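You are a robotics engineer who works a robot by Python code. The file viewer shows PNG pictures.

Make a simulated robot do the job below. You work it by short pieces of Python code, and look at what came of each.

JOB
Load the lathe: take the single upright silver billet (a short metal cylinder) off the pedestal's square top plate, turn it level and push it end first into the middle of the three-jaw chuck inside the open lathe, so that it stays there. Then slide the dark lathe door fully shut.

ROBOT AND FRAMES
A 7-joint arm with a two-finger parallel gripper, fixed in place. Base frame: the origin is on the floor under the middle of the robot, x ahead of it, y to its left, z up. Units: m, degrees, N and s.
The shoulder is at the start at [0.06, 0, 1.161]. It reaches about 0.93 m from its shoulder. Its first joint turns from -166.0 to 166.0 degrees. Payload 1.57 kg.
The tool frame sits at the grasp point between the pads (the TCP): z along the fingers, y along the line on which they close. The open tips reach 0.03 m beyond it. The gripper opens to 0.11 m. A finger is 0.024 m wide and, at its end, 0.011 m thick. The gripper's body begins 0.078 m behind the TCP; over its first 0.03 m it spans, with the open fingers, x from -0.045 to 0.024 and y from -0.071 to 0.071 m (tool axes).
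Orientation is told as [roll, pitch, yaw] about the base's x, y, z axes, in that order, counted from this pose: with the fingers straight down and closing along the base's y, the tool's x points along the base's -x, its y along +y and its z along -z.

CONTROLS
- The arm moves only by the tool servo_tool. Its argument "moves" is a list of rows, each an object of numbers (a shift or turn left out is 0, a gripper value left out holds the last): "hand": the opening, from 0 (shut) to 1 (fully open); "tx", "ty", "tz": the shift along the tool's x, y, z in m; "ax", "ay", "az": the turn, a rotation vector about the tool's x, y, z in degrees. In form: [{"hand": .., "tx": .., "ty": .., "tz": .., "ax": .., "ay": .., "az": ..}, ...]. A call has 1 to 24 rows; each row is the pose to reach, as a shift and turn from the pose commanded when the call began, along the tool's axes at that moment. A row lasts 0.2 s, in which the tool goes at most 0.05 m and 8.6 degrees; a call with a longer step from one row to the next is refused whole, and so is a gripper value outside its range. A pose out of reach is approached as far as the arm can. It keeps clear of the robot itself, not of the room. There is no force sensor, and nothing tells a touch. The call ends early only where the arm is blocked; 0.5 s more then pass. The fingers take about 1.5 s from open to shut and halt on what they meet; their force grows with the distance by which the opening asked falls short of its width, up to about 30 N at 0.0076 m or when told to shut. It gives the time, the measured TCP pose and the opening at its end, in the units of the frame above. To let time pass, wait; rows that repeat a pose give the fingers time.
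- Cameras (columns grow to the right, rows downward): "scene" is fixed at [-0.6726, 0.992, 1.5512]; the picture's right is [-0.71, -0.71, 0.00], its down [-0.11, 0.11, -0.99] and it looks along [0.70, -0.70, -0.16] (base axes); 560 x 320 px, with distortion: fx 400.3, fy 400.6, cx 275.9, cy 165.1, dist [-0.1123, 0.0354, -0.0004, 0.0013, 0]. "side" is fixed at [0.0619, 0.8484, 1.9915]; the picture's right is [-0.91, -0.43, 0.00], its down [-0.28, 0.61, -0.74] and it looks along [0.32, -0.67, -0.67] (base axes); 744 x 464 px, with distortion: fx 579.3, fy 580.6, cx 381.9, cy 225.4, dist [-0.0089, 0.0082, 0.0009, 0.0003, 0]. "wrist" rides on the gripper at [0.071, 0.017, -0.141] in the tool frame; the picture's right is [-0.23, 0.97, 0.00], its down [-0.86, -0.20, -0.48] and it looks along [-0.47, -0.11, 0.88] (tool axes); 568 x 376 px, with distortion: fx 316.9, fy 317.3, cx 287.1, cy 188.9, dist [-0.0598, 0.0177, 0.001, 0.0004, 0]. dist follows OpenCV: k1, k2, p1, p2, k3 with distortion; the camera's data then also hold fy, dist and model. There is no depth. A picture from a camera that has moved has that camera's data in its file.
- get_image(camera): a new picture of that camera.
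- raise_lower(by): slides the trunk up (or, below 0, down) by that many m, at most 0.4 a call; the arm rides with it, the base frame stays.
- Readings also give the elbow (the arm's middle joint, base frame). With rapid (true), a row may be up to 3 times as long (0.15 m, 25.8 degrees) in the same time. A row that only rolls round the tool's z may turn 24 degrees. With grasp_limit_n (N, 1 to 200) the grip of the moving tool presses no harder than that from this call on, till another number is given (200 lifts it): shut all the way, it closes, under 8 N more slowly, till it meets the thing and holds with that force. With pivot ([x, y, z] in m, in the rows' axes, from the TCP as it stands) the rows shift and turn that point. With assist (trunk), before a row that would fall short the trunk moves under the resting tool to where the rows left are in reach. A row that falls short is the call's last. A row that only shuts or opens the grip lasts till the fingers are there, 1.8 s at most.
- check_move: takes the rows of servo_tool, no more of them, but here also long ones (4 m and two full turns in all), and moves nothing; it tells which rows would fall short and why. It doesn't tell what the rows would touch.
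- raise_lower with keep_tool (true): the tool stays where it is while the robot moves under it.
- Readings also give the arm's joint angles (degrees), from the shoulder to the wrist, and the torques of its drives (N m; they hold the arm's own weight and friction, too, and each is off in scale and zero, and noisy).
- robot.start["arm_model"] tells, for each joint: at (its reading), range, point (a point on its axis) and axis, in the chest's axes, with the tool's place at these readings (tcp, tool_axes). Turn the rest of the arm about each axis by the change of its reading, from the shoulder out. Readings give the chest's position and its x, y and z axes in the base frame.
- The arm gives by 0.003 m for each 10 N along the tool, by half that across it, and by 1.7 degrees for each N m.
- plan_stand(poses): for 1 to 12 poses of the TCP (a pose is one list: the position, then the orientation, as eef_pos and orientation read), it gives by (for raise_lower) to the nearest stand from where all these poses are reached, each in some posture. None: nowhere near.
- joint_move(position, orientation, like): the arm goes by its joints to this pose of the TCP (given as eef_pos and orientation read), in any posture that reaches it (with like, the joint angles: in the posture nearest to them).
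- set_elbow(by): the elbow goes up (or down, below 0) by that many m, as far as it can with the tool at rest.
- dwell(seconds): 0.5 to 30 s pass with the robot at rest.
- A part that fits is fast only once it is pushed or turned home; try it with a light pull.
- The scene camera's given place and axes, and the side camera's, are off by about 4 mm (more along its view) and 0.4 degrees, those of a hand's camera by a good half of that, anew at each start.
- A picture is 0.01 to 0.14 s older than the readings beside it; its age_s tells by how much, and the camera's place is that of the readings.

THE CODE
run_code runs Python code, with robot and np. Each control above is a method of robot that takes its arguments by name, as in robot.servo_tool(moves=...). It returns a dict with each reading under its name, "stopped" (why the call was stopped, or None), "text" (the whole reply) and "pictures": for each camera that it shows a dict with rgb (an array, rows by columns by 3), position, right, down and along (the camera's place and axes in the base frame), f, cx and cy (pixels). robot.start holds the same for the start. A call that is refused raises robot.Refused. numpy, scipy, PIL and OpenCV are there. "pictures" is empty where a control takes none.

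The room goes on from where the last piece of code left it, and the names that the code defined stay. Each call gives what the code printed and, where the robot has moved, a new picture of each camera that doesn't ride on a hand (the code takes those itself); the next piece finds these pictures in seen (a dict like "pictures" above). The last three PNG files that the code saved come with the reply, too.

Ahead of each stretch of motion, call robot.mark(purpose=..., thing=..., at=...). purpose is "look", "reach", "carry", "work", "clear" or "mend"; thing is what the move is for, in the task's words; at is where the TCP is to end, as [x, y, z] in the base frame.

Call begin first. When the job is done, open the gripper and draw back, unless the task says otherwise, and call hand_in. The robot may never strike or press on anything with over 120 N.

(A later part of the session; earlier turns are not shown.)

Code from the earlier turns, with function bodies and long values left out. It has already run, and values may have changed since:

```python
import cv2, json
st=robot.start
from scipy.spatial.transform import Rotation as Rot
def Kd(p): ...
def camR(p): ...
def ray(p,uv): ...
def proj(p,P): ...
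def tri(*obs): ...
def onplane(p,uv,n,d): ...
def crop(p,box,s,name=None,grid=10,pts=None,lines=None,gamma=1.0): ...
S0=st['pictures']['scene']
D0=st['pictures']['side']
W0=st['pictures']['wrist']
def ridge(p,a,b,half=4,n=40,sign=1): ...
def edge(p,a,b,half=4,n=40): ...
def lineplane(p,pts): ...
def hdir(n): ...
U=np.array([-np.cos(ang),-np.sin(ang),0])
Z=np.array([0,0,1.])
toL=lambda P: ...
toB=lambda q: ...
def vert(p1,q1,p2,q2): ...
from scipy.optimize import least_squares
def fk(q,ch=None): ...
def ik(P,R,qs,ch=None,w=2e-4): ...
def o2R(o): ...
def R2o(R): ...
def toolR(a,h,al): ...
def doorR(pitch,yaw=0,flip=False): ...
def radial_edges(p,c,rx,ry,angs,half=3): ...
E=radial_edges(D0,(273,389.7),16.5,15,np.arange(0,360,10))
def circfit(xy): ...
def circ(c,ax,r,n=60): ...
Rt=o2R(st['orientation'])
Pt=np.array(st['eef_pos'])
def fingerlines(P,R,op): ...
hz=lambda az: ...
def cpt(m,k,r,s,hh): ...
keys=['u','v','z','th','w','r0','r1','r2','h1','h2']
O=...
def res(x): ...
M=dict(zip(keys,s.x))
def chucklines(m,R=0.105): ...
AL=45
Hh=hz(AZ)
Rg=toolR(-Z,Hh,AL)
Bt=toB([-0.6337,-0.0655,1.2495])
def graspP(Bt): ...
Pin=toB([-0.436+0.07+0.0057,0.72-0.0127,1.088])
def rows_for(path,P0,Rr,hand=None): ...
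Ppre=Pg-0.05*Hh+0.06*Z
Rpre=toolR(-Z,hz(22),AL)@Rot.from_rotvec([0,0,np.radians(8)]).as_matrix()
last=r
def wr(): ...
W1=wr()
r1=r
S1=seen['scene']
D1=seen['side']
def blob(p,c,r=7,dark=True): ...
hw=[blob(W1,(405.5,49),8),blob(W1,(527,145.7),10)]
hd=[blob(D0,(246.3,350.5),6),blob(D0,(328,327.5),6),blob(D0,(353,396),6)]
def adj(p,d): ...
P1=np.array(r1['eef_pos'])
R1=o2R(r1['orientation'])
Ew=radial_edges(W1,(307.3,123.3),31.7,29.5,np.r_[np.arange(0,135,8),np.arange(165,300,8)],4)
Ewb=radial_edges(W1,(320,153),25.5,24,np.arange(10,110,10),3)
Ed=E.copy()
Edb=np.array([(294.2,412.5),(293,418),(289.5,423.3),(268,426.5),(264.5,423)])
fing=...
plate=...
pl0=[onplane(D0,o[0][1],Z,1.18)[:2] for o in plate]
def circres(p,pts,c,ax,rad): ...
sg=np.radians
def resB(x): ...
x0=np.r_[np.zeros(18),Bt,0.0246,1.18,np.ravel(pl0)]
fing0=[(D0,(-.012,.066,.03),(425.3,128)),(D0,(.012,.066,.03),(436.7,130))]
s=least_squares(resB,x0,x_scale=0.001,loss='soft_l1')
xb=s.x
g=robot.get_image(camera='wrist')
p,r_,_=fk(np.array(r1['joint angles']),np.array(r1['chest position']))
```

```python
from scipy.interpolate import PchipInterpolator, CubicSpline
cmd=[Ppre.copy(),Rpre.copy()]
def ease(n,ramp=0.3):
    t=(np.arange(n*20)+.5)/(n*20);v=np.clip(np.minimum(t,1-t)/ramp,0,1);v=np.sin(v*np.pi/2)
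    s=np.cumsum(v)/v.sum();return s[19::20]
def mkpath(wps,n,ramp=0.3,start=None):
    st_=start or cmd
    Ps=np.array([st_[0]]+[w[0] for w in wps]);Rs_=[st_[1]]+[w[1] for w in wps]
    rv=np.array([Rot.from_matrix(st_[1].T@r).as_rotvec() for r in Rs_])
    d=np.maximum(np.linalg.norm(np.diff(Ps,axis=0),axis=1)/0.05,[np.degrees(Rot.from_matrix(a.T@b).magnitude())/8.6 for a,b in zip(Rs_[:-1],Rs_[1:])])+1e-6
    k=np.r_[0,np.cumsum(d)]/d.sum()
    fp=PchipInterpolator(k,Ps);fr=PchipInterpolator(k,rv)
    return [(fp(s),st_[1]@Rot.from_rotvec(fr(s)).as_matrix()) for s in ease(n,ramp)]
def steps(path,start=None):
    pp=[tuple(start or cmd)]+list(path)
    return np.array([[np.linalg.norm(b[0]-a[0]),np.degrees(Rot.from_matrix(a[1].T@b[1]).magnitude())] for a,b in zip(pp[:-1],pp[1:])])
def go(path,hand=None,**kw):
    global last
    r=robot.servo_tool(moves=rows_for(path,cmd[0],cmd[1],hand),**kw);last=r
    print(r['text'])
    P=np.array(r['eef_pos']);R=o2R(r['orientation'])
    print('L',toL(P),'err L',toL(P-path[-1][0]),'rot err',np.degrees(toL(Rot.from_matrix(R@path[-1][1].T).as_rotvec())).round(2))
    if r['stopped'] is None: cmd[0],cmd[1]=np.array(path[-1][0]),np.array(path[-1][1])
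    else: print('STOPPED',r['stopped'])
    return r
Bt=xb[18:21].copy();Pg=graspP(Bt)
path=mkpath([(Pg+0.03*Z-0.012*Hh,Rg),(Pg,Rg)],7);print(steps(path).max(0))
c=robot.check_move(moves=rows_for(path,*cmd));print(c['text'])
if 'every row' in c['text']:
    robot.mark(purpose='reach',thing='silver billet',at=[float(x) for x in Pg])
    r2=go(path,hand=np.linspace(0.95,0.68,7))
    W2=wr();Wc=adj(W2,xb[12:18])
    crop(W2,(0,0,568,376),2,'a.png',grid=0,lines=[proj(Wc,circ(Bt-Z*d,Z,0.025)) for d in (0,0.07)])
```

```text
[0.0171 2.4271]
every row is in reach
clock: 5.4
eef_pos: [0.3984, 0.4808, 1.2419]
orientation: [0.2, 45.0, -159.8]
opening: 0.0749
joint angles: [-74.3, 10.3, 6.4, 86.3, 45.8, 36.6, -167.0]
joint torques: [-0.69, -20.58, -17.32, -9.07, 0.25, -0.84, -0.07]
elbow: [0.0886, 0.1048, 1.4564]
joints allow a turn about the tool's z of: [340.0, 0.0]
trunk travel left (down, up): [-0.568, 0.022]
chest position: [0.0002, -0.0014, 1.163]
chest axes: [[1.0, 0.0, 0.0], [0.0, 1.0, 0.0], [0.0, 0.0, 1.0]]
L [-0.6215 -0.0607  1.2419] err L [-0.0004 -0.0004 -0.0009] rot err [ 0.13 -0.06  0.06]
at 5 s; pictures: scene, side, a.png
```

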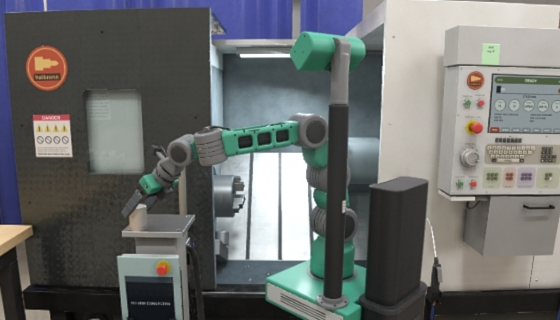

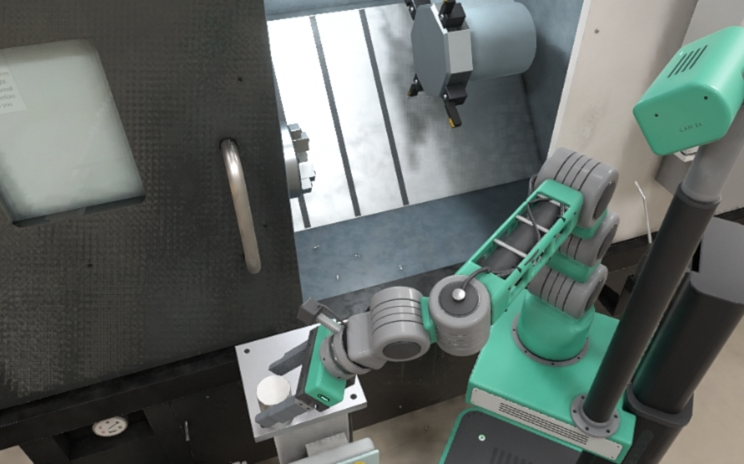

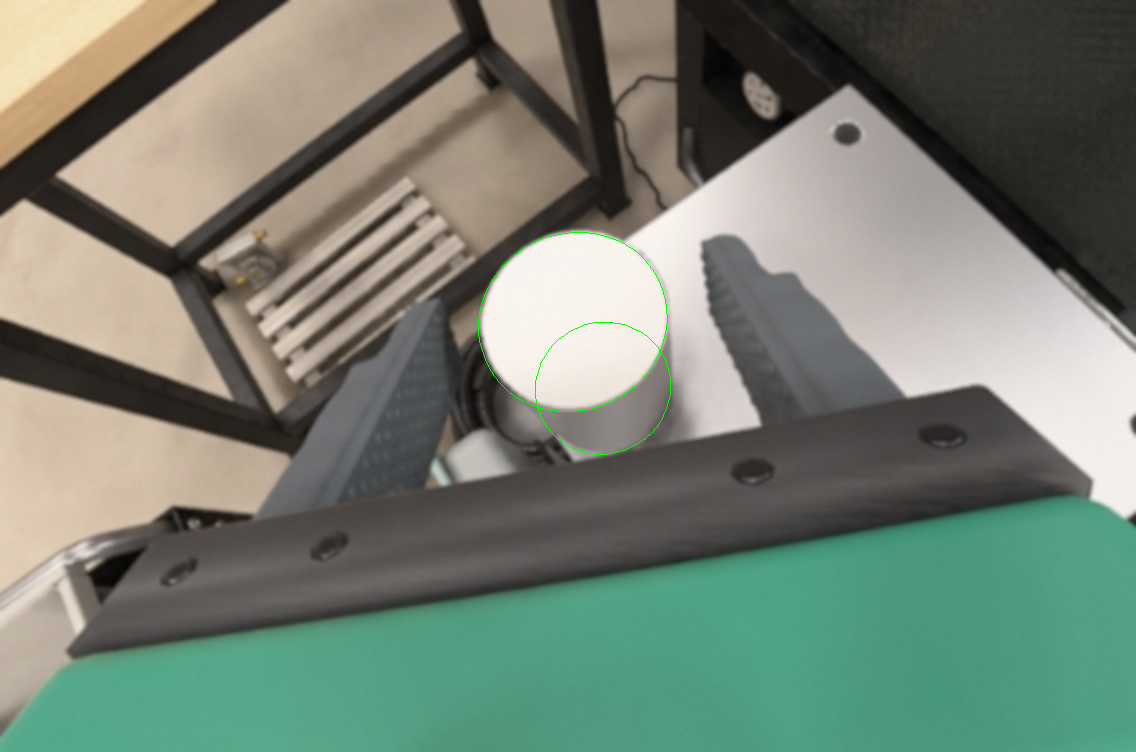

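```python
S2=seen['scene'];D2=seen['side'];Sc=adj(S2,xb[6:12]);Dc=adj(D2,xb[0:6])
crop(Wc,(205,100,385,245),6,'a.png',grid=10,lines=[proj(Wc,circ(Bt-Z*d,Z,0.025)) for d in (0,0.07)])
crop(Sc,(112,185,172,240),15,'b.png',grid=0,lines=[proj(Sc,circ(Bt-Z*d,Z,0.025)) for d in (0,0.07)]+[proj(Sc,np.array(l)) for l in fingerlines(np.array(r2['eef_pos']),Rg,0.075)])
crop(Dc,(245,340,335,440),10,'c.png',grid=0,lines=[proj(Dc,np.array(l)) for l in fingerlines(np.array(r2['eef_pos']),Rg,0.075)])
```

```text
at 5 s; pictures: a.png, b.png, c.png
```

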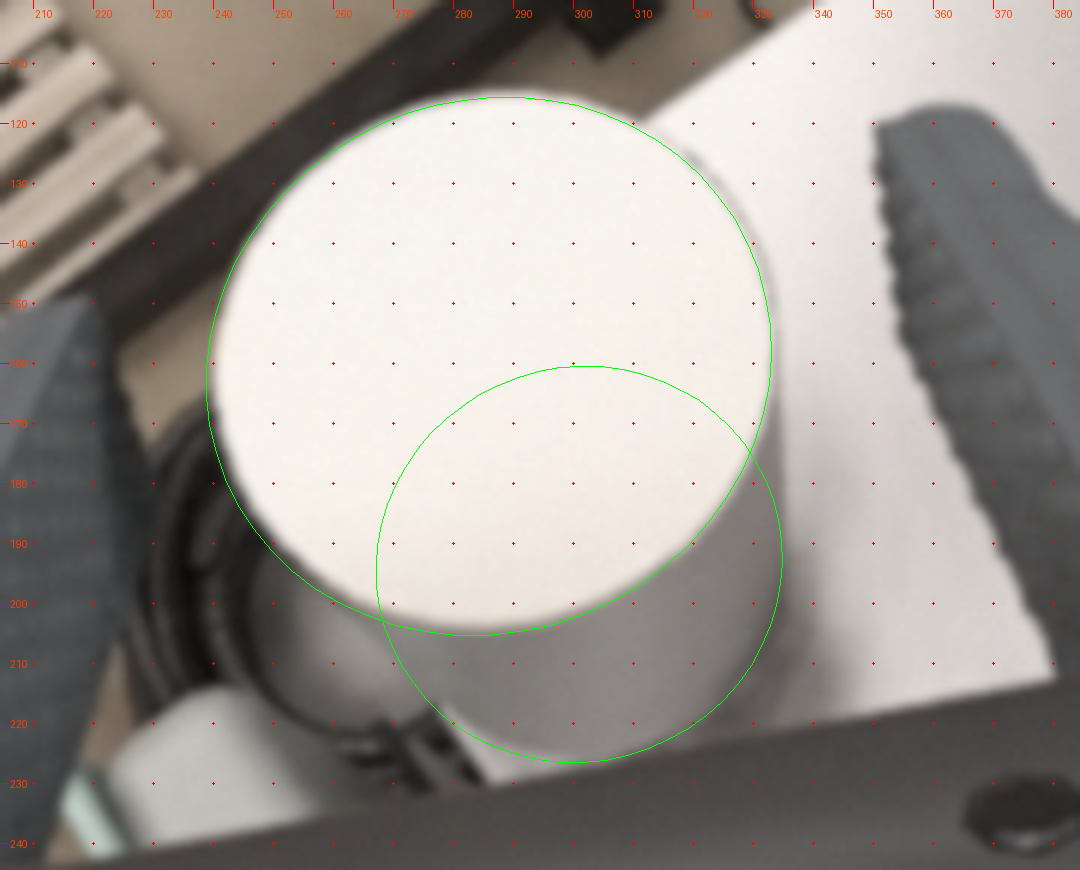

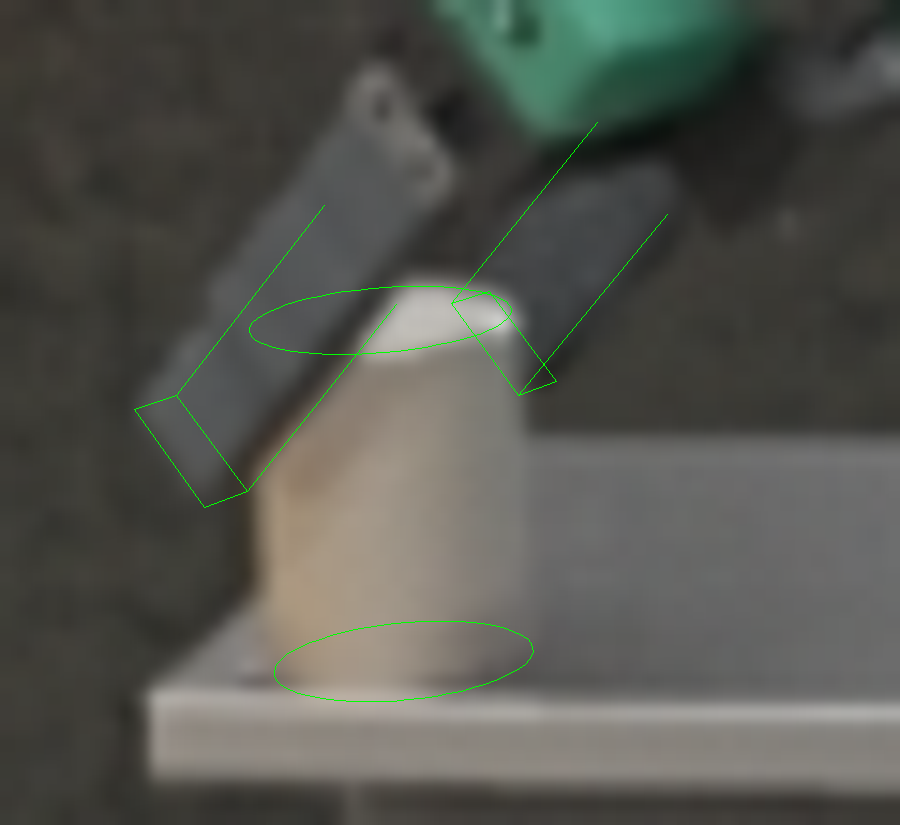

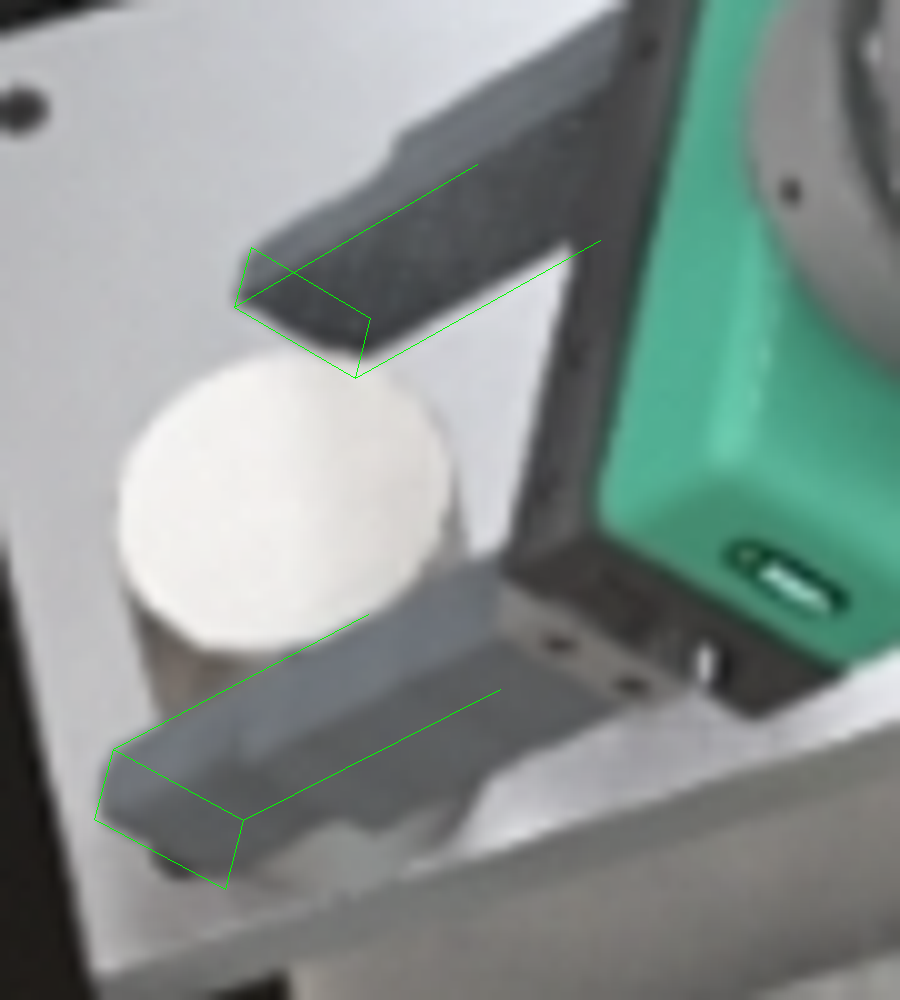

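```python
r3=go([(cmd[0].copy(),cmd[1].copy())],hand=0.0)
W3=wr();Wc=adj(W3,xb[12:18])
crop(Wc,(205,100,385,245),6,'a.png',grid=10,lines=[proj(Wc,circ(Bt-Z*d,Z,0.025)) for d in (0,0.07)])
```

```text
clock: 6.8
eef_pos: [0.3979, 0.4806, 1.2421]
orientation: [0.1, 45.0, -159.8]
opening: 0.0504
joint angles: [-74.3, 10.2, 6.5, 86.4, 45.8, 36.6, -166.9]
joint torques: [-1.29, -19.89, -17.38, -9.32, 0.21, -0.72, -0.09]
elbow: [0.0898, 0.1051, 1.4561]
joints allow a turn about the tool's z of: [340.0, 0.0]
trunk travel left (down, up): [-0.568, 0.022]
chest position: [0.0002, -0.0013, 1.163]
chest axes: [[1.0, -0.0001, 0.0], [0.0001, 1.0, -0.0001], [0.0, 0.0001, 1.0]]
L [-0.621  -0.0609  1.2421] err L [ 0.0001 -0.0006 -0.0007] rot err [ 0.06 -0.03  0.13]
at 7 s; pictures: scene, side, a.png
```

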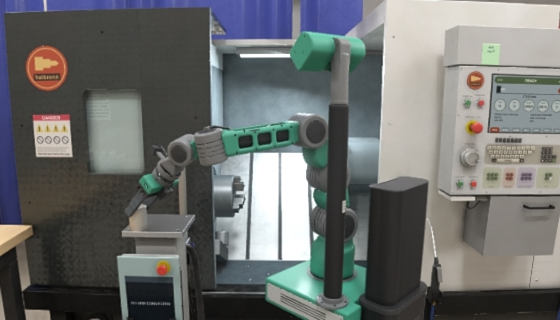

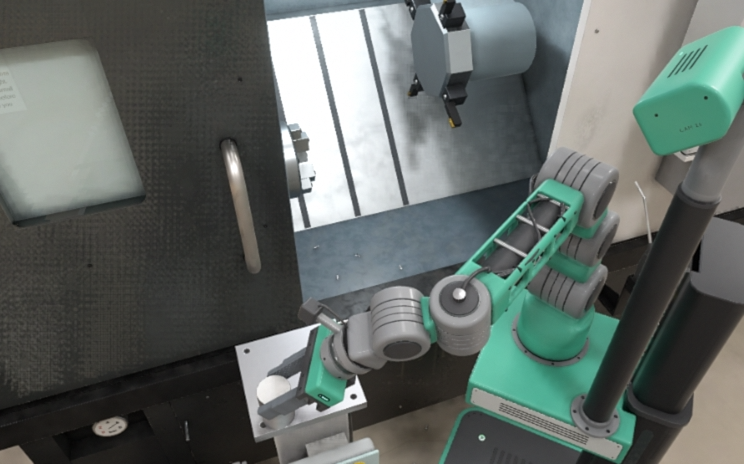

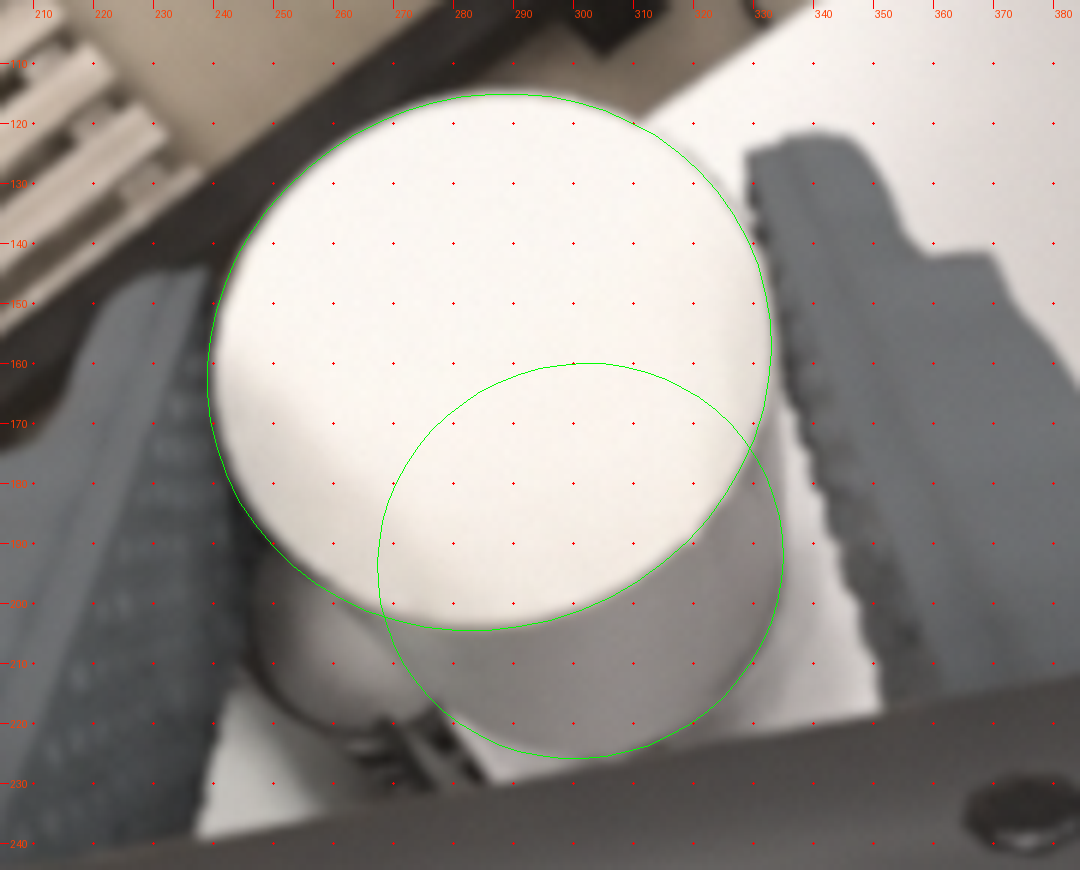

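```python
AZV=44.78-90
def Rc(az,be):
    b=np.radians(be);return toolR(-np.cos(b)*Z+np.sin(b)*hz(az+90),hz(az),AL)
g0=toL(cmd[0])
wps=[(toB(g0+[0,0.002,0.022]),Rc(20,2)),(toB([-0.565,0.06,1.285]),Rc(12,25)),(toB([-0.43,0.24,1.235]),Rc(-8,60)),(toB([-0.31,0.41,1.15]),Rc(-33,85)),(toB([-0.275,0.56,1.098]),Rc(AZV,90))]
path=mkpath(wps,24,ramp=0.22);print(steps(path).max(0))
bt_t=Rg.T@(Bt-np.array(r3['eef_pos']));a_t=Rg.T@(-Z)
q=np.array(r3['joint angles'])
for p,R in path:
    q,e,ea=ik(p,R,q);print(toL(p).round(3),'far end',toL(p+R@(bt_t+0.07*a_t)).round(3),'h_z',round((R@[.707,0,.707])[2],3),q.round(0),round(e,4),round(ea,1))
c=robot.check_move(moves=rows_for(path,*cmd));print(c['text'])
```

```text
[0.0436 7.2483]
[-0.621 -0.06   1.25 ] far end [-0.633 -0.055  1.175] h_z 0.0 [ -74.   10.    6.   86.   46.   37. -168.] 0.0 0.0
[-0.621 -0.058  1.265] far end [-0.634 -0.055  1.19 ] h_z -0.0 [ -73.    9.    5.   85.   45.   39. -168.] 0.0 0.0
[-0.618 -0.048  1.272] far end [-0.633 -0.048  1.197] h_z 0.001 [ -71.    6.    6.   87.   41.   38. -164.] 0.0 0.0
[-0.607 -0.021  1.279] far end [-0.625 -0.027  1.205] h_z 0.003 [ -67.   -0.    6.   93.   34.   36. -158.] 0.0 0.0
[-0.588  0.018  1.283] far end [-0.611  0.005  1.212] h_z 0.004 [ -60.   -9.    7.  101.   24.   33. -150.] 0.0 0.0
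[-0.567  0.056  1.285] far end [-0.595  0.038  1.216] h_z 0.001 [ -51.  -16.    8.  108.   15.   30. -144.] 0.0 0.0
[-0.547  0.087  1.283] far end [-0.579  0.063  1.218] h_z -0.002 [ -43.  -21.    9.  114.    6.   27. -139.] 0.0 0.0
[-0.525  0.117  1.278] far end [-0.563  0.09   1.217] h_z -0.0 [ -34.  -27.   10.  120.   -3.   22. -134.] 0.0 0.0
[-0.502  0.147  1.269] far end [-0.545  0.117  1.214] h_z 0.002 [ -24.  -31.   11.  126.  -12.   16. -131.] 0.0 0.0
[-0.478  0.177  1.259] far end [-0.527  0.146  1.209] h_z 0.004 [ -13.  -34.   12.  131.  -21.   11. -129.] 0.0 0.0
[-0.455  0.207  1.248] far end [-0.509  0.176  1.204] h_z 0.004 [  -2.  -36.   13.  135.  -31.    5. -129.] 0.0 0.0
[-0.433  0.236  1.236] far end [-0.492  0.207  1.198] h_z 0.001 [   9.  -36.   15.  137.  -39.    1. -130.] 0.0 0.0
[-0.411  0.266  1.225] far end [-0.474  0.24   1.191] h_z -0.002 [  18.  -35.   18.  139.  -46.   -4. -132.] 0.0 0.0
[-0.389  0.295  1.21 ] far end [-0.456  0.273  1.183] h_z -0.0 [  27.  -33.   21.  140.  -52.   -9. -135.] 0.0 0.0
[-0.367  0.324  1.195] far end [-0.438  0.307  1.173] h_z 0.001 [  34.  -30.   26.  140.  -58.  -14. -140.] 0.0 0.0
[-0.346  0.353  1.179] far end [-0.419  0.341  1.163] h_z 0.001 [  40.  -25.   31.  138.  -63.  -19. -145.] 0.0 0.0
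[-0.326  0.383  1.163] far end [-0.401  0.376  1.152] h_z -0.0 [  44.  -19.   36.  133.  -69.  -23. -150.] 0.0 0.0
[-0.308  0.413  1.149] far end [-0.384  0.41   1.142] h_z 0.0 [  48.  -13.   41.  128.  -73.  -26. -154.] 0.0 0.0
[-0.295  0.445  1.136] far end [-0.371  0.447  1.132] h_z -0.001 [  49.   -7.   44.  121.  -75.  -29. -155.] 0.0 0.0
[-0.286  0.48   1.123] far end [-0.362  0.485  1.121] h_z -0.004 [  49.   -1.   45.  115.  -75.  -32. -155.] 0.0 0.0
[-0.28   0.512  1.113] far end [-0.356  0.521  1.112] h_z -0.005 [  48.    4.   44.  110.  -73.  -35. -153.] 0.0 0.0
[-0.277  0.538  1.105] far end [-0.352  0.549  1.104] h_z -0.004 [  48.    8.   43.  106.  -71.  -37. -151.] 0.0 0.0
[-0.275  0.554  1.1  ] far end [-0.351  0.567  1.099] h_z -0.001 [  47.   11.   43.  103.  -70.  -38. -149.] 0.0 0.0
[-0.275  0.56   1.098] far end [-0.35   0.573  1.098] h_z 0.0 [  47.   12.   43.  102.  -69.  -39. -149.] 0.0 0.0
every row is in reach
at 7 s; pictures: scene, side
```

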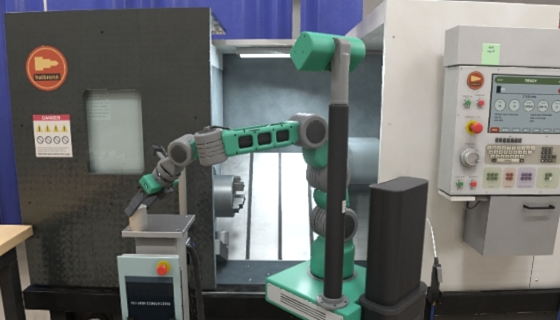

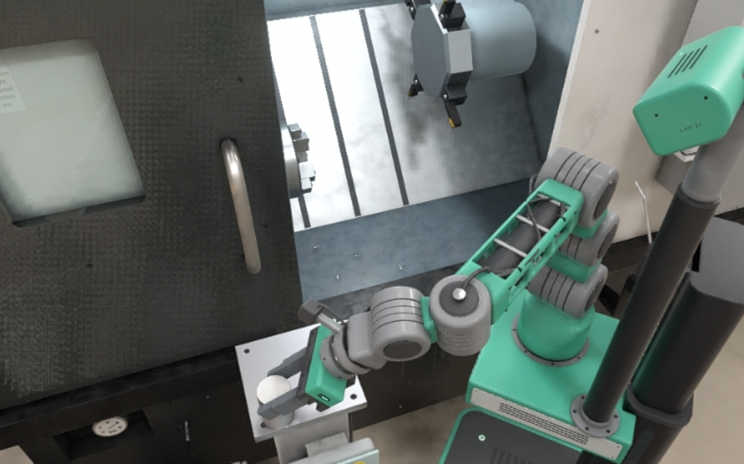

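```python
wps=[(toB(g0+[0,0.002,0.022]),Rc(20,2)),(toB([-0.58,0.07,1.285]),Rc(14,25)),(toB([-0.46,0.255,1.235]),Rc(-6,60)),(toB([-0.33,0.42,1.15]),Rc(-33,85)),(toB([-0.28,0.565,1.098]),Rc(AZV,90))]
path=mkpath(wps,24,ramp=0.22);print(steps(path).max(0))
c=robot.check_move(moves=rows_for(path,*cmd));print(c['text'])
if 'every row' in c['text']:
    robot.mark(purpose='carry',thing='silver billet',at=[float(x) for x in Pin])
    r4=go(path,hand=0.0)
    W4=wr()
    crop(W4,(0,0,568,376),2,'a.png',grid=0)
```

```text
[0.0463 7.2233]
every row is in reach
clock: 12.2
eef_pos: [0.5967, -0.2049, 1.0956]
orientation: [-89.6, 0.0, 90.1]
opening: 0.0504
joint angles: [46.4, 12.0, 44.0, 99.3, -67.9, -38.7, -147.4]
joint torques: [-1.19, -22.9, -19.18, -6.27, -2.66, -1.14, 0.0]
elbow: [0.1869, -0.1317, 1.3784]
joints allow a turn about the tool's z of: [330.0, -30.0]
trunk travel left (down, up): [-0.568, 0.022]
chest position: [-0.0001, -0.0003, 1.1668]
chest axes: [[1.0, 0.0, -0.0002], [0.0, 1.0, 0.0], [0.0002, 0.0, 1.0]]
L [-0.2792  0.5657  1.0956] err L [ 0.0008  0.0007 -0.0024] rot err [-0.28 -0.28  0.32]
at 12 s; pictures: scene, side, a.png
```

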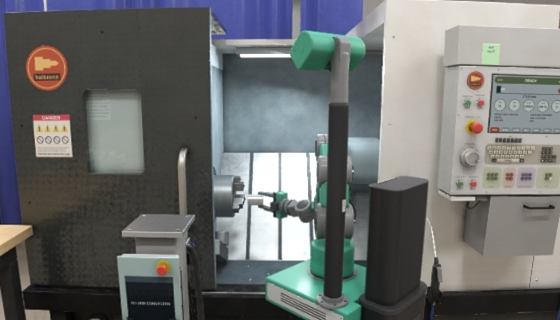

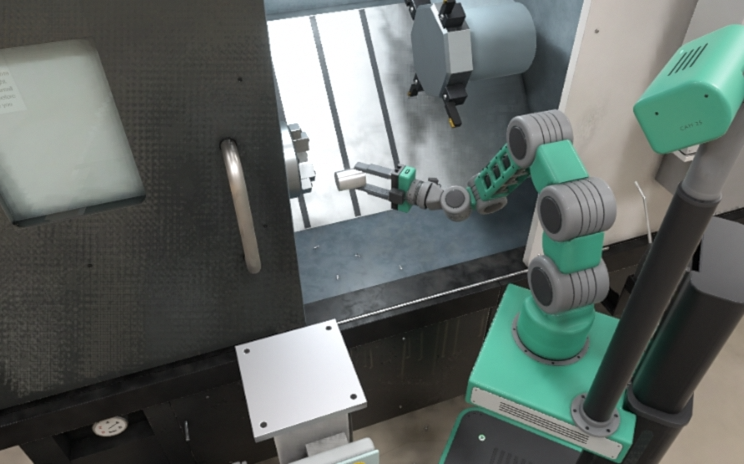

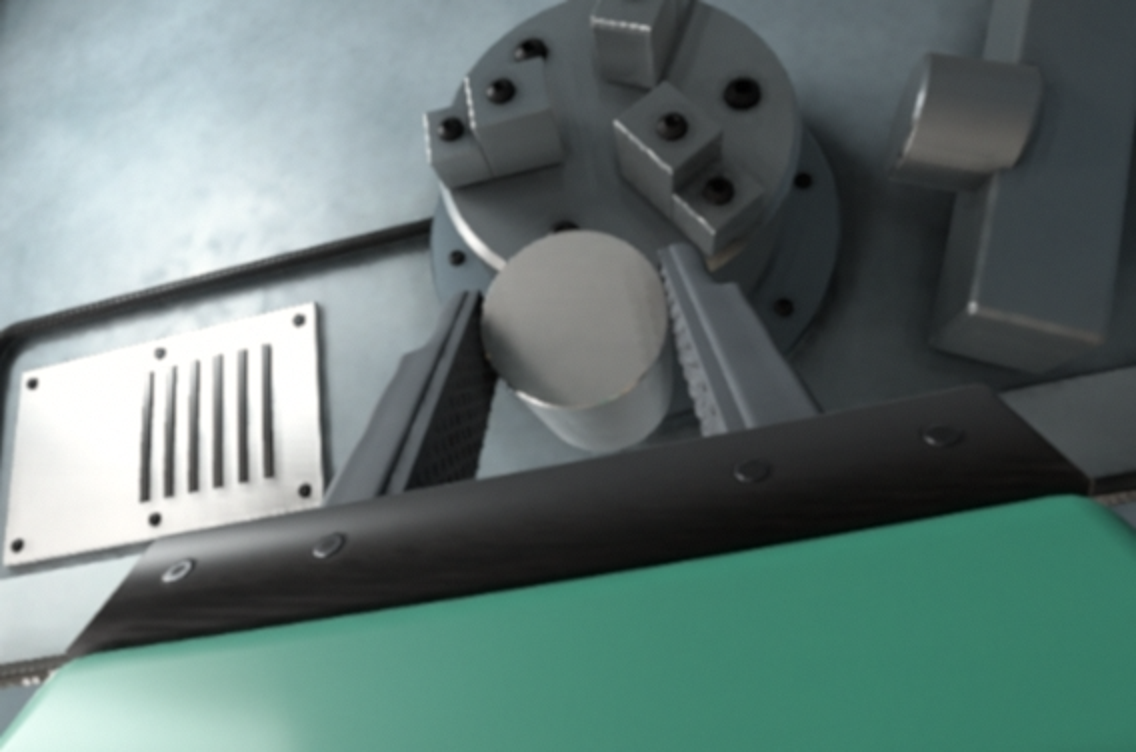

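```python
def wravg(n=6,camera='wrist'):
    ps=[robot.get_image(camera=camera)['pictures'][camera] for _ in range(n)]
    p=dict(ps[0]);p['f32']=np.mean([x['rgb'].astype(np.float32) for x in ps],0);p['rgb']=p['f32'].round().astype(np.uint8);return p
W4=wravg();S4=seen['scene'];D4=seen['side']
def boost(p,lo=20,hi=150):
    q=dict(p);a=p.get('f32',p['rgb'].astype(np.float32));q['rgb']=(np.clip((a-lo)/(hi-lo),0,1)*255).astype(np.uint8);return q
crop(boost(W4),(200,0,310,120),10,'a.png',grid=10)
crop(boost(W4),(285,0,415,145),8,'b.png',grid=10)
# billet in the camera as at the grasp
Wg=adj(W3,xb[12:18]);Wg=dict(Wg);Wg['rgb']=boost(W4,20,200)['rgb']
crop(Wg,(205,100,385,245),6,'c.png',grid=10,lines=[proj(Wg,circ(Bt-Z*d,Z,0.025)) for d in (0,0.07)])
```

```text
at 12 s; pictures: a.png, b.png, c.png
```

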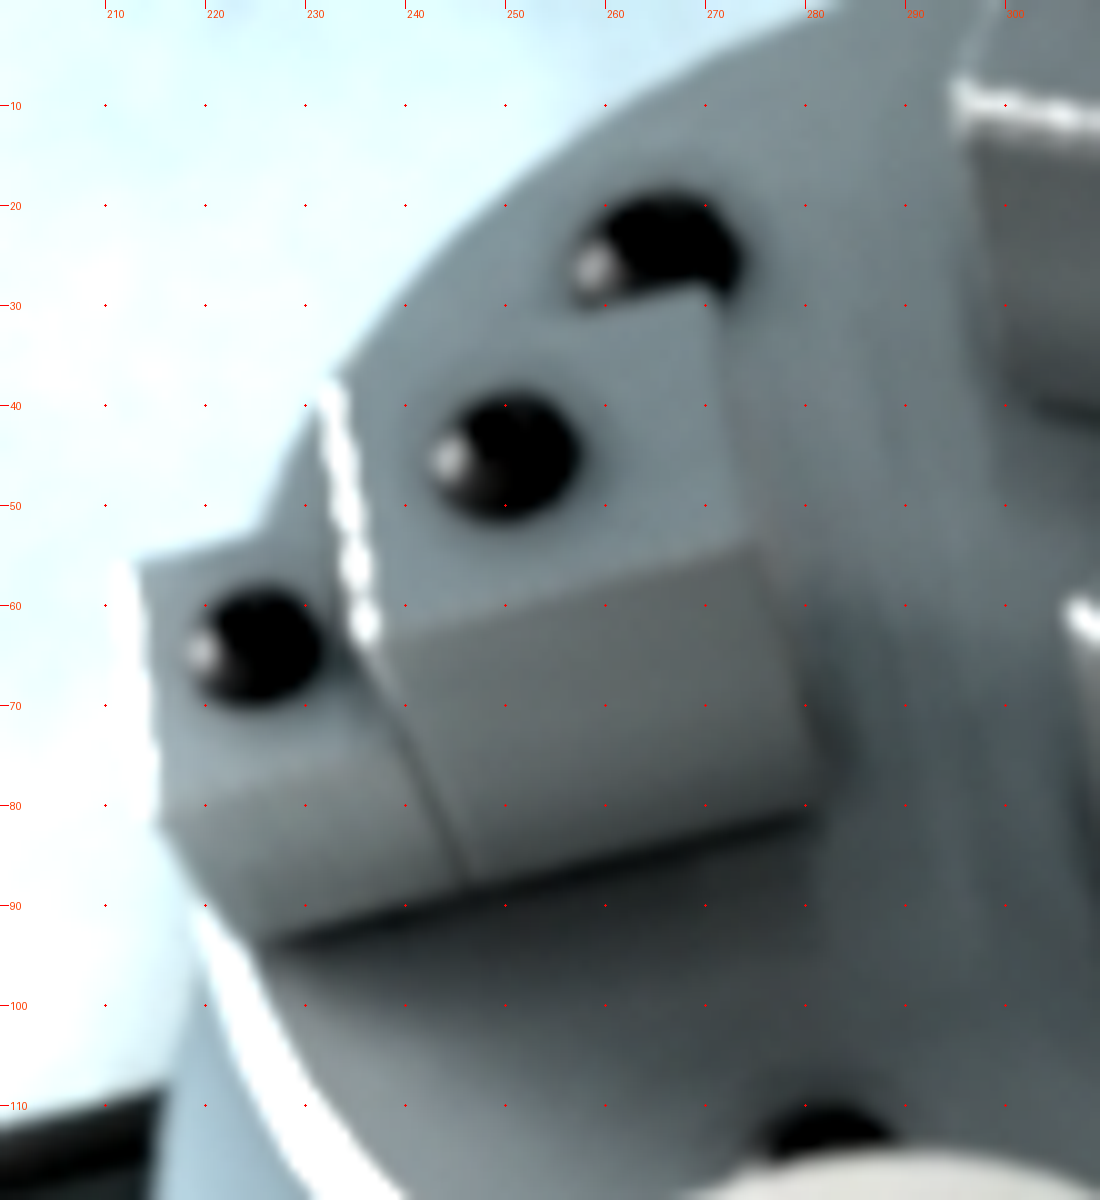

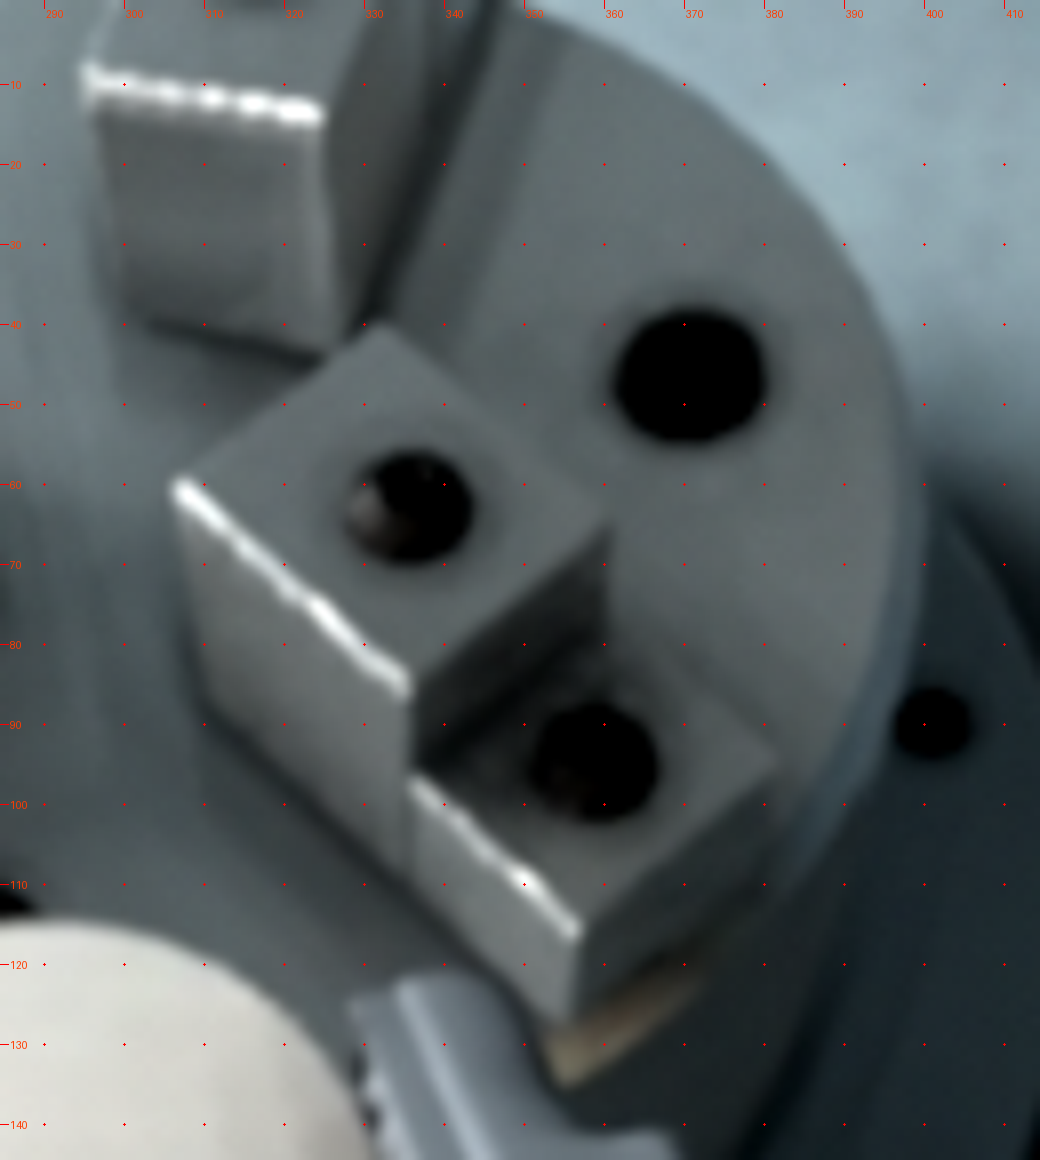

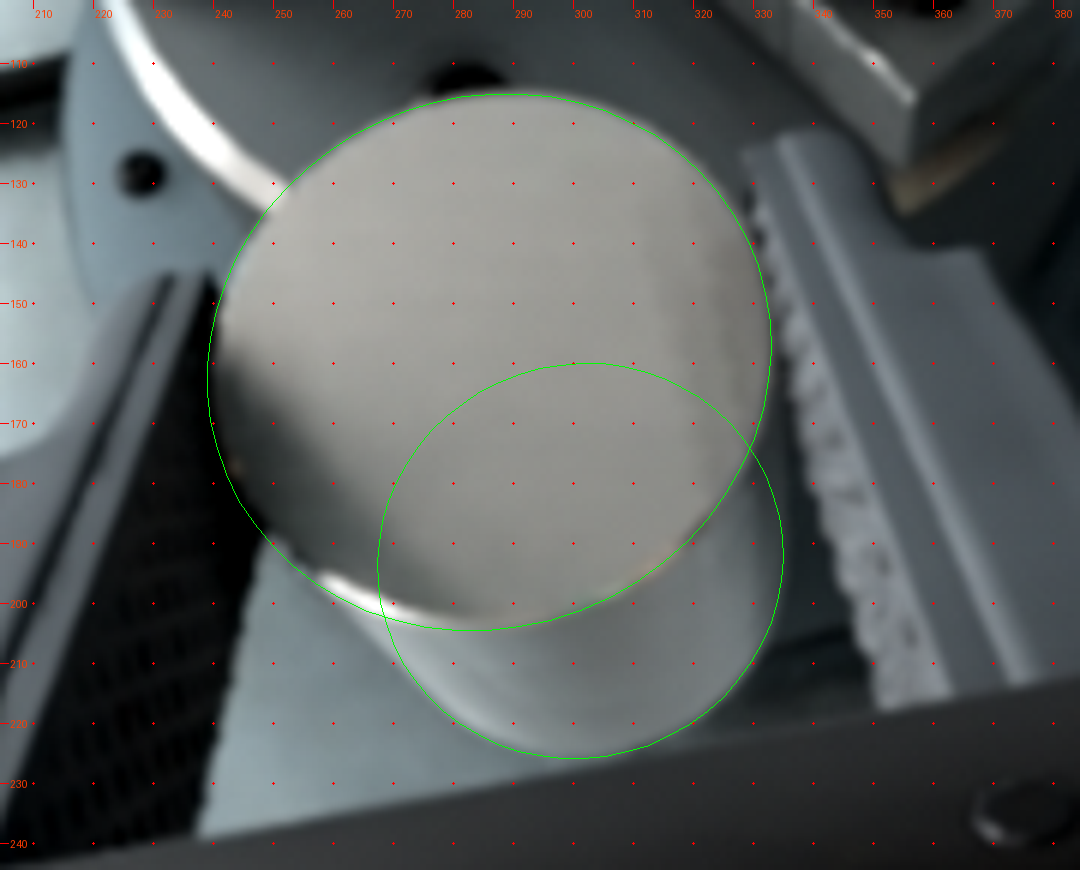

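```python
views=[(st,W0),(r1,W1),(r2,W2),(r3,W3),(r4,W4)]
def handeye():
    ts=[];rs=[]
    for r,w in views:
        P=np.array(r['eef_pos']);R=o2R(r['orientation']);ts.append(R.T@(w['position']-P));rs.append(R.T@camR(w))
    m=Rot.from_matrix(rs).mean()
    return np.mean(ts,0),m.as_matrix(),np.array(ts),np.degrees((m.inv()*Rot.from_matrix(rs)).as_rotvec())
HEt,HER,ts,rs=handeye();print(HEt,ts,rs.round(2),sep='\n')
HEt=(HEt+np.array([.071,.017,-.141]))/2
def fused(r,w):
    P=np.array(r['eef_pos']);R=o2R(r['orientation'])
    R2=camR(w)@HER.T;Rm=Rot.from_matrix([R,R2]).mean().as_matrix();P2=w['position']-Rm@HEt
    return (P+P2)/2,Rm
def camat(w,P,R,d=None):
    q=dict(w);q['position']=P+R@HEt;q['right'],q['down'],q['along']=(R@HER).T
    return adj(q,xb[12:18] if d is None else d)
for r,w in views[1:]:
    P,R=fused(r,w);p,r_,_=fk(np.array(r['joint angles']),np.array(r['chest position']))
    print('fused',toL(P),'eef-f',toL(np.array(r['eef_pos'])-P),'fk-f',toL(p-P),np.degrees(toL(Rot.from_matrix(r_@R.T).as_rotvec())).round(2))
O4=[(0,'r0',-1,'h1',(271,27.7)),(0,'r0',1,'h1',(274.7,53.5)),(0,'r1',1,'h1',(236,63.5)),(0,'r1',-1,'h1',(232.3,37)),(0,'r0',1,0,(281,80.5)),(0,'r2',1,0,(225,94)),(0,'r1',1,0,(246.5,88.2)),(0,'r2',1,'h2',(214.3,81.5)),(0,'r2',-1,'h2',(212,55.7)),
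(1,'r0',-1,'h1',(306.3,60)),(1,'r0',1,'h1',(332,39.3)),(1,'r1',1,'h1',(361.3,64.7)),(1,'r1',-1,'h1',(335.8,86.3)),(1,'r0',-1,0,(310,87.5)),(1,'r1',-1,'h2',(336,96.8)),(1,'r2',-1,'h2',(357,116.5)),(1,'r2',1,'h2',(382,94.3)),(1,'r2',-1,0,(355.5,127.7)),
(2,'r0',1,'h1',(295,9.3)),(2,'r0',-1,'h1',(325,13.7)),(2,'r0',-1,0,(326.5,44)),(2,'r0',1,0,(299.5,38.8))]
C4=camat(W4,*fused(r4,W4));Dc=adj(D0,xb[:6]);Sc=adj(S0,xb[6:12])
def res(x):
    m=dict(zip(keys,x));out=[]
    for p,k,r,s,hh,uv in O:
        out+=list((proj(Sc if p is S0 else Dc,cpt(m,k,m[r],s,m[hh] if hh else 0))[0]-uv-(x[-2:] if p is S0 else x[-4:-2]))/0.7)
    for k,r,s,hh,uv in O4:
        out+=list((proj(C4,cpt(m,k,m[r],s,m[hh] if hh else 0))[0]-uv)/0.5)
    return np.r_[out,x[-4:]/0.8]
s=least_squares(res,[M[k] for k in keys]+[0]*4,loss='soft_l1',x_scale='jac');M=dict(zip(keys,s.x));print({k:round(float(v),4) for k,v in M.items()},s.x[-4:],res(s.x).round(1))
C4b=dict(C4);C4b['rgb']=boost(W4)['rgb']
crop(C4b,(200,0,415,145),6,'a.png',grid=0,lines=[proj(C4,l) for l in chucklines(M,0.1)])
```

```text
[ 0.0713  0.0163 -0.1399]
[[ 0.0702  0.0159 -0.1403]
 [ 0.072   0.0162 -0.1403]
 [ 0.0719  0.0169 -0.1399]
 [ 0.0719  0.0168 -0.1399]
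 [ 0.0704  0.0157 -0.1392]]
[[-0.02  0.02  0.07]
 [-0.07 -0.   -0.29]
 [-0.03  0.01  0.07]
 [-0.02  0.02  0.15]
 [ 0.14 -0.05 -0.01]]
fused [-0.5773 -0.0926  1.3146] eef-f [ 0.0004  0.     -0.0002] fk-f [ 0.0013  0.0015 -0.0004] [-0.08 -0.02 -0.08]
fused [-0.6218 -0.0603  1.242 ] eef-f [ 0.0004 -0.0003 -0.0001] fk-f [0.0013 0.0004 0.0005] [ 0.01  0.04 -0.05]
fused [-0.6214 -0.0606  1.2422] eef-f [ 0.0004 -0.0003 -0.0001] fk-f [ 0.0013  0.0009 -0.0004] [ 0.06 -0.05 -0.15]
fused [-0.2799  0.566   1.0961] eef-f [ 0.0007 -0.0003 -0.0005] fk-f [0.0011 0.0004 0.0022] [ 0.11  0.01 -0.12]
{'u': -0.4324, 'v': 0.7474, 'z': 1.0683, 'th': -0.0553, 'w': 0.0327, 'r0': 0.0283, 'r1': 0.0692, 'r2': 0.0983, 'h1': 0.044, 'h2': 0.026} [ 0.0785  0.0885 -0.0483  0.024 ] [ 0.7  0.2  0.2  0.2 -0.3 -0.2  0.   0.3 -0.8 -0.5 -0.8 -0.5 -1.5  0.6
  0.5  0.2 -4.1  3.9  1.5 -0.3  0.3 -0.8  0.4 -0.5  0.2  0.   0.7  0.1
 -0.2 -0.4  0.4 -0.4 -0.   1.1 -0.7 -0.3  0.3 -0.6 -0.1  0.5  0.4  0.7
 -0.1 -0.2 -1.2  0.2  1.2  0.  -0.8  0.2 -0.5  1.7  3.6 -1.8 -4.1  0.7
  2.1  0.1  0.5 -0.8 -0.3  1.1  0.5  0.2  0.   0.5  0.9 -0.5 -0.6 -0.3
  0.9 -2.9 -0.6 -0.3 -0.8 -0.9 -0.1  0.6 -0.5  1.1 -0.6 -1.2  0.2  0.5
  0.5  0.1  0.4 -0.2  0.1  0.1 -0.1  0. ]
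at 12 s; pictures: a.png
```

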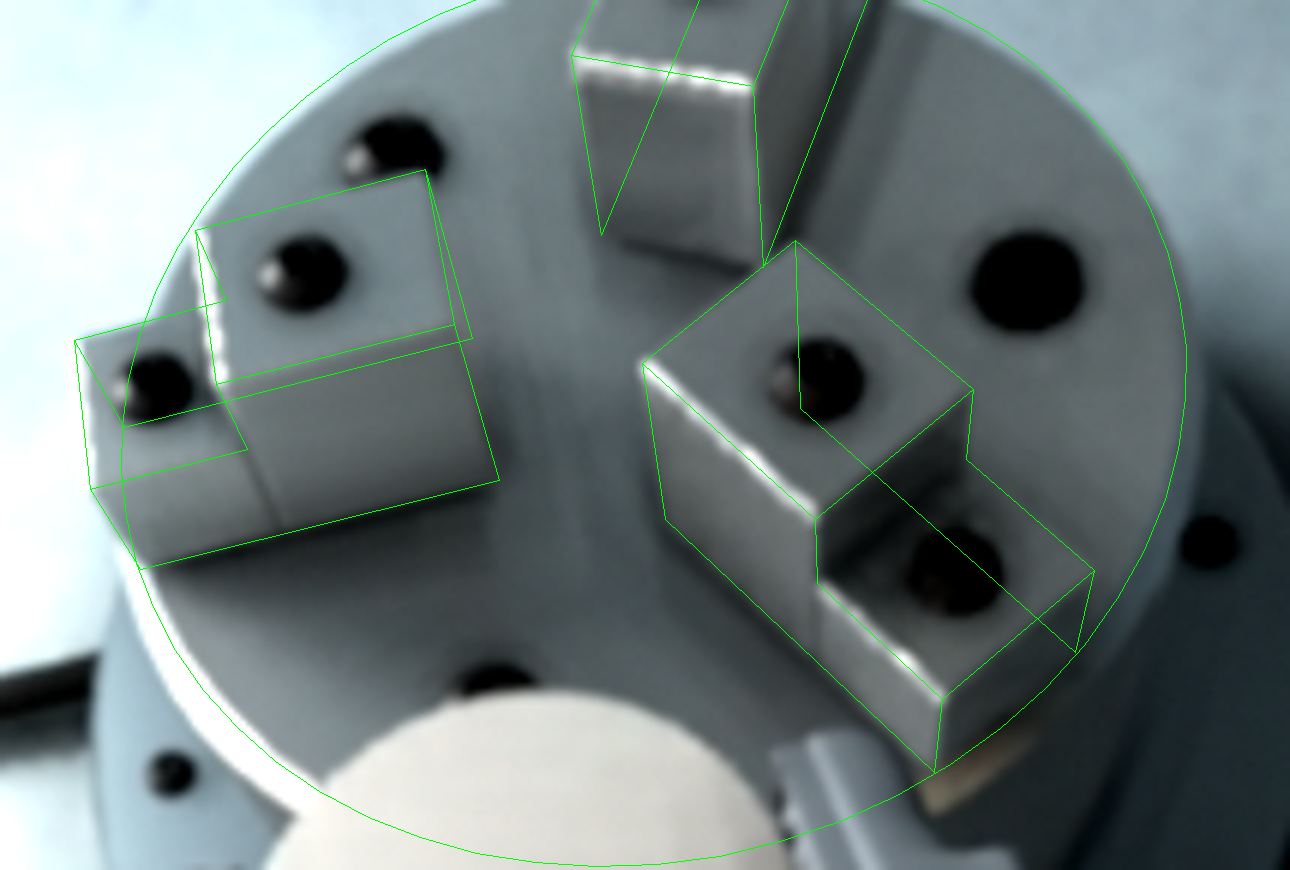

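```python
Pf,Rf=fused(r3,W3);bt_t=Rf.T@(Bt-Pf);a_t=Rf.T@(-Z);print(bt_t,a_t)
Ri=Rc(AZV,90)
def tcp_for_tip(tipL,R): return toB(tipL)-R@(bt_t+0.07*a_t)
PB=tcp_for_tip([M['u']+M['h1']+0.02,M['v'],M['z']],Ri)+0.002*Z
print(toL(PB))
path=mkpath([(PB,Ri)],8,ramp=0.4);print(steps(path).max(0))
c=robot.check_move(moves=rows_for(path+[(PB-0.07*U,Ri)],*cmd));print(c['text'])
if 'every row' in c['text']:
    robot.mark(purpose='carry',thing='silver billet',at=[float(x) for x in PB])
    r5=go(path,hand=0.0)
    W5=wravg();views.append((r5,W5))
    C5=camat(boost(W5,15,170),*fused(r5,W5))
    crop(C5,(130,40,470,260),4,'a.png',grid=0,lines=[proj(C5,l) for l in chucklines(M,0.1)])
```

```text
[0.0053 0.0004 0.0125] [-0.7069 -0.001   0.7073]
[-0.2932  0.7347  1.0706]
[0.0304 0.    ]
every row is in reach
clock: 14.4
eef_pos: [0.7259, -0.3142, 1.0687]
orientation: [-90.0, 0.1, 90.0]
opening: 0.0504
joint angles: [43.4, 42.5, 30.6, 63.9, -54.2, -32.2, -126.5]
joint torques: [-0.56, -33.79, -23.55, -9.45, -2.1, -1.65, -0.07]
elbow: [0.253, -0.1825, 1.2909]
joints allow a turn about the tool's z of: [300.0, -50.0]
trunk travel left (down, up): [-0.573, 0.017]
chest position: [0.0, -0.0005, 1.1668]
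chest axes: [[1.0, 0.0, -0.0003], [0.0, 1.0, 0.0002], [0.0003, -0.0002, 1.0]]
L [-0.2939  0.7343  1.0687] err L [-0.0007 -0.0004 -0.0019] rot err [ 0.07 -0.07  0.22]
at 14 s; pictures: scene, side, a.png
```

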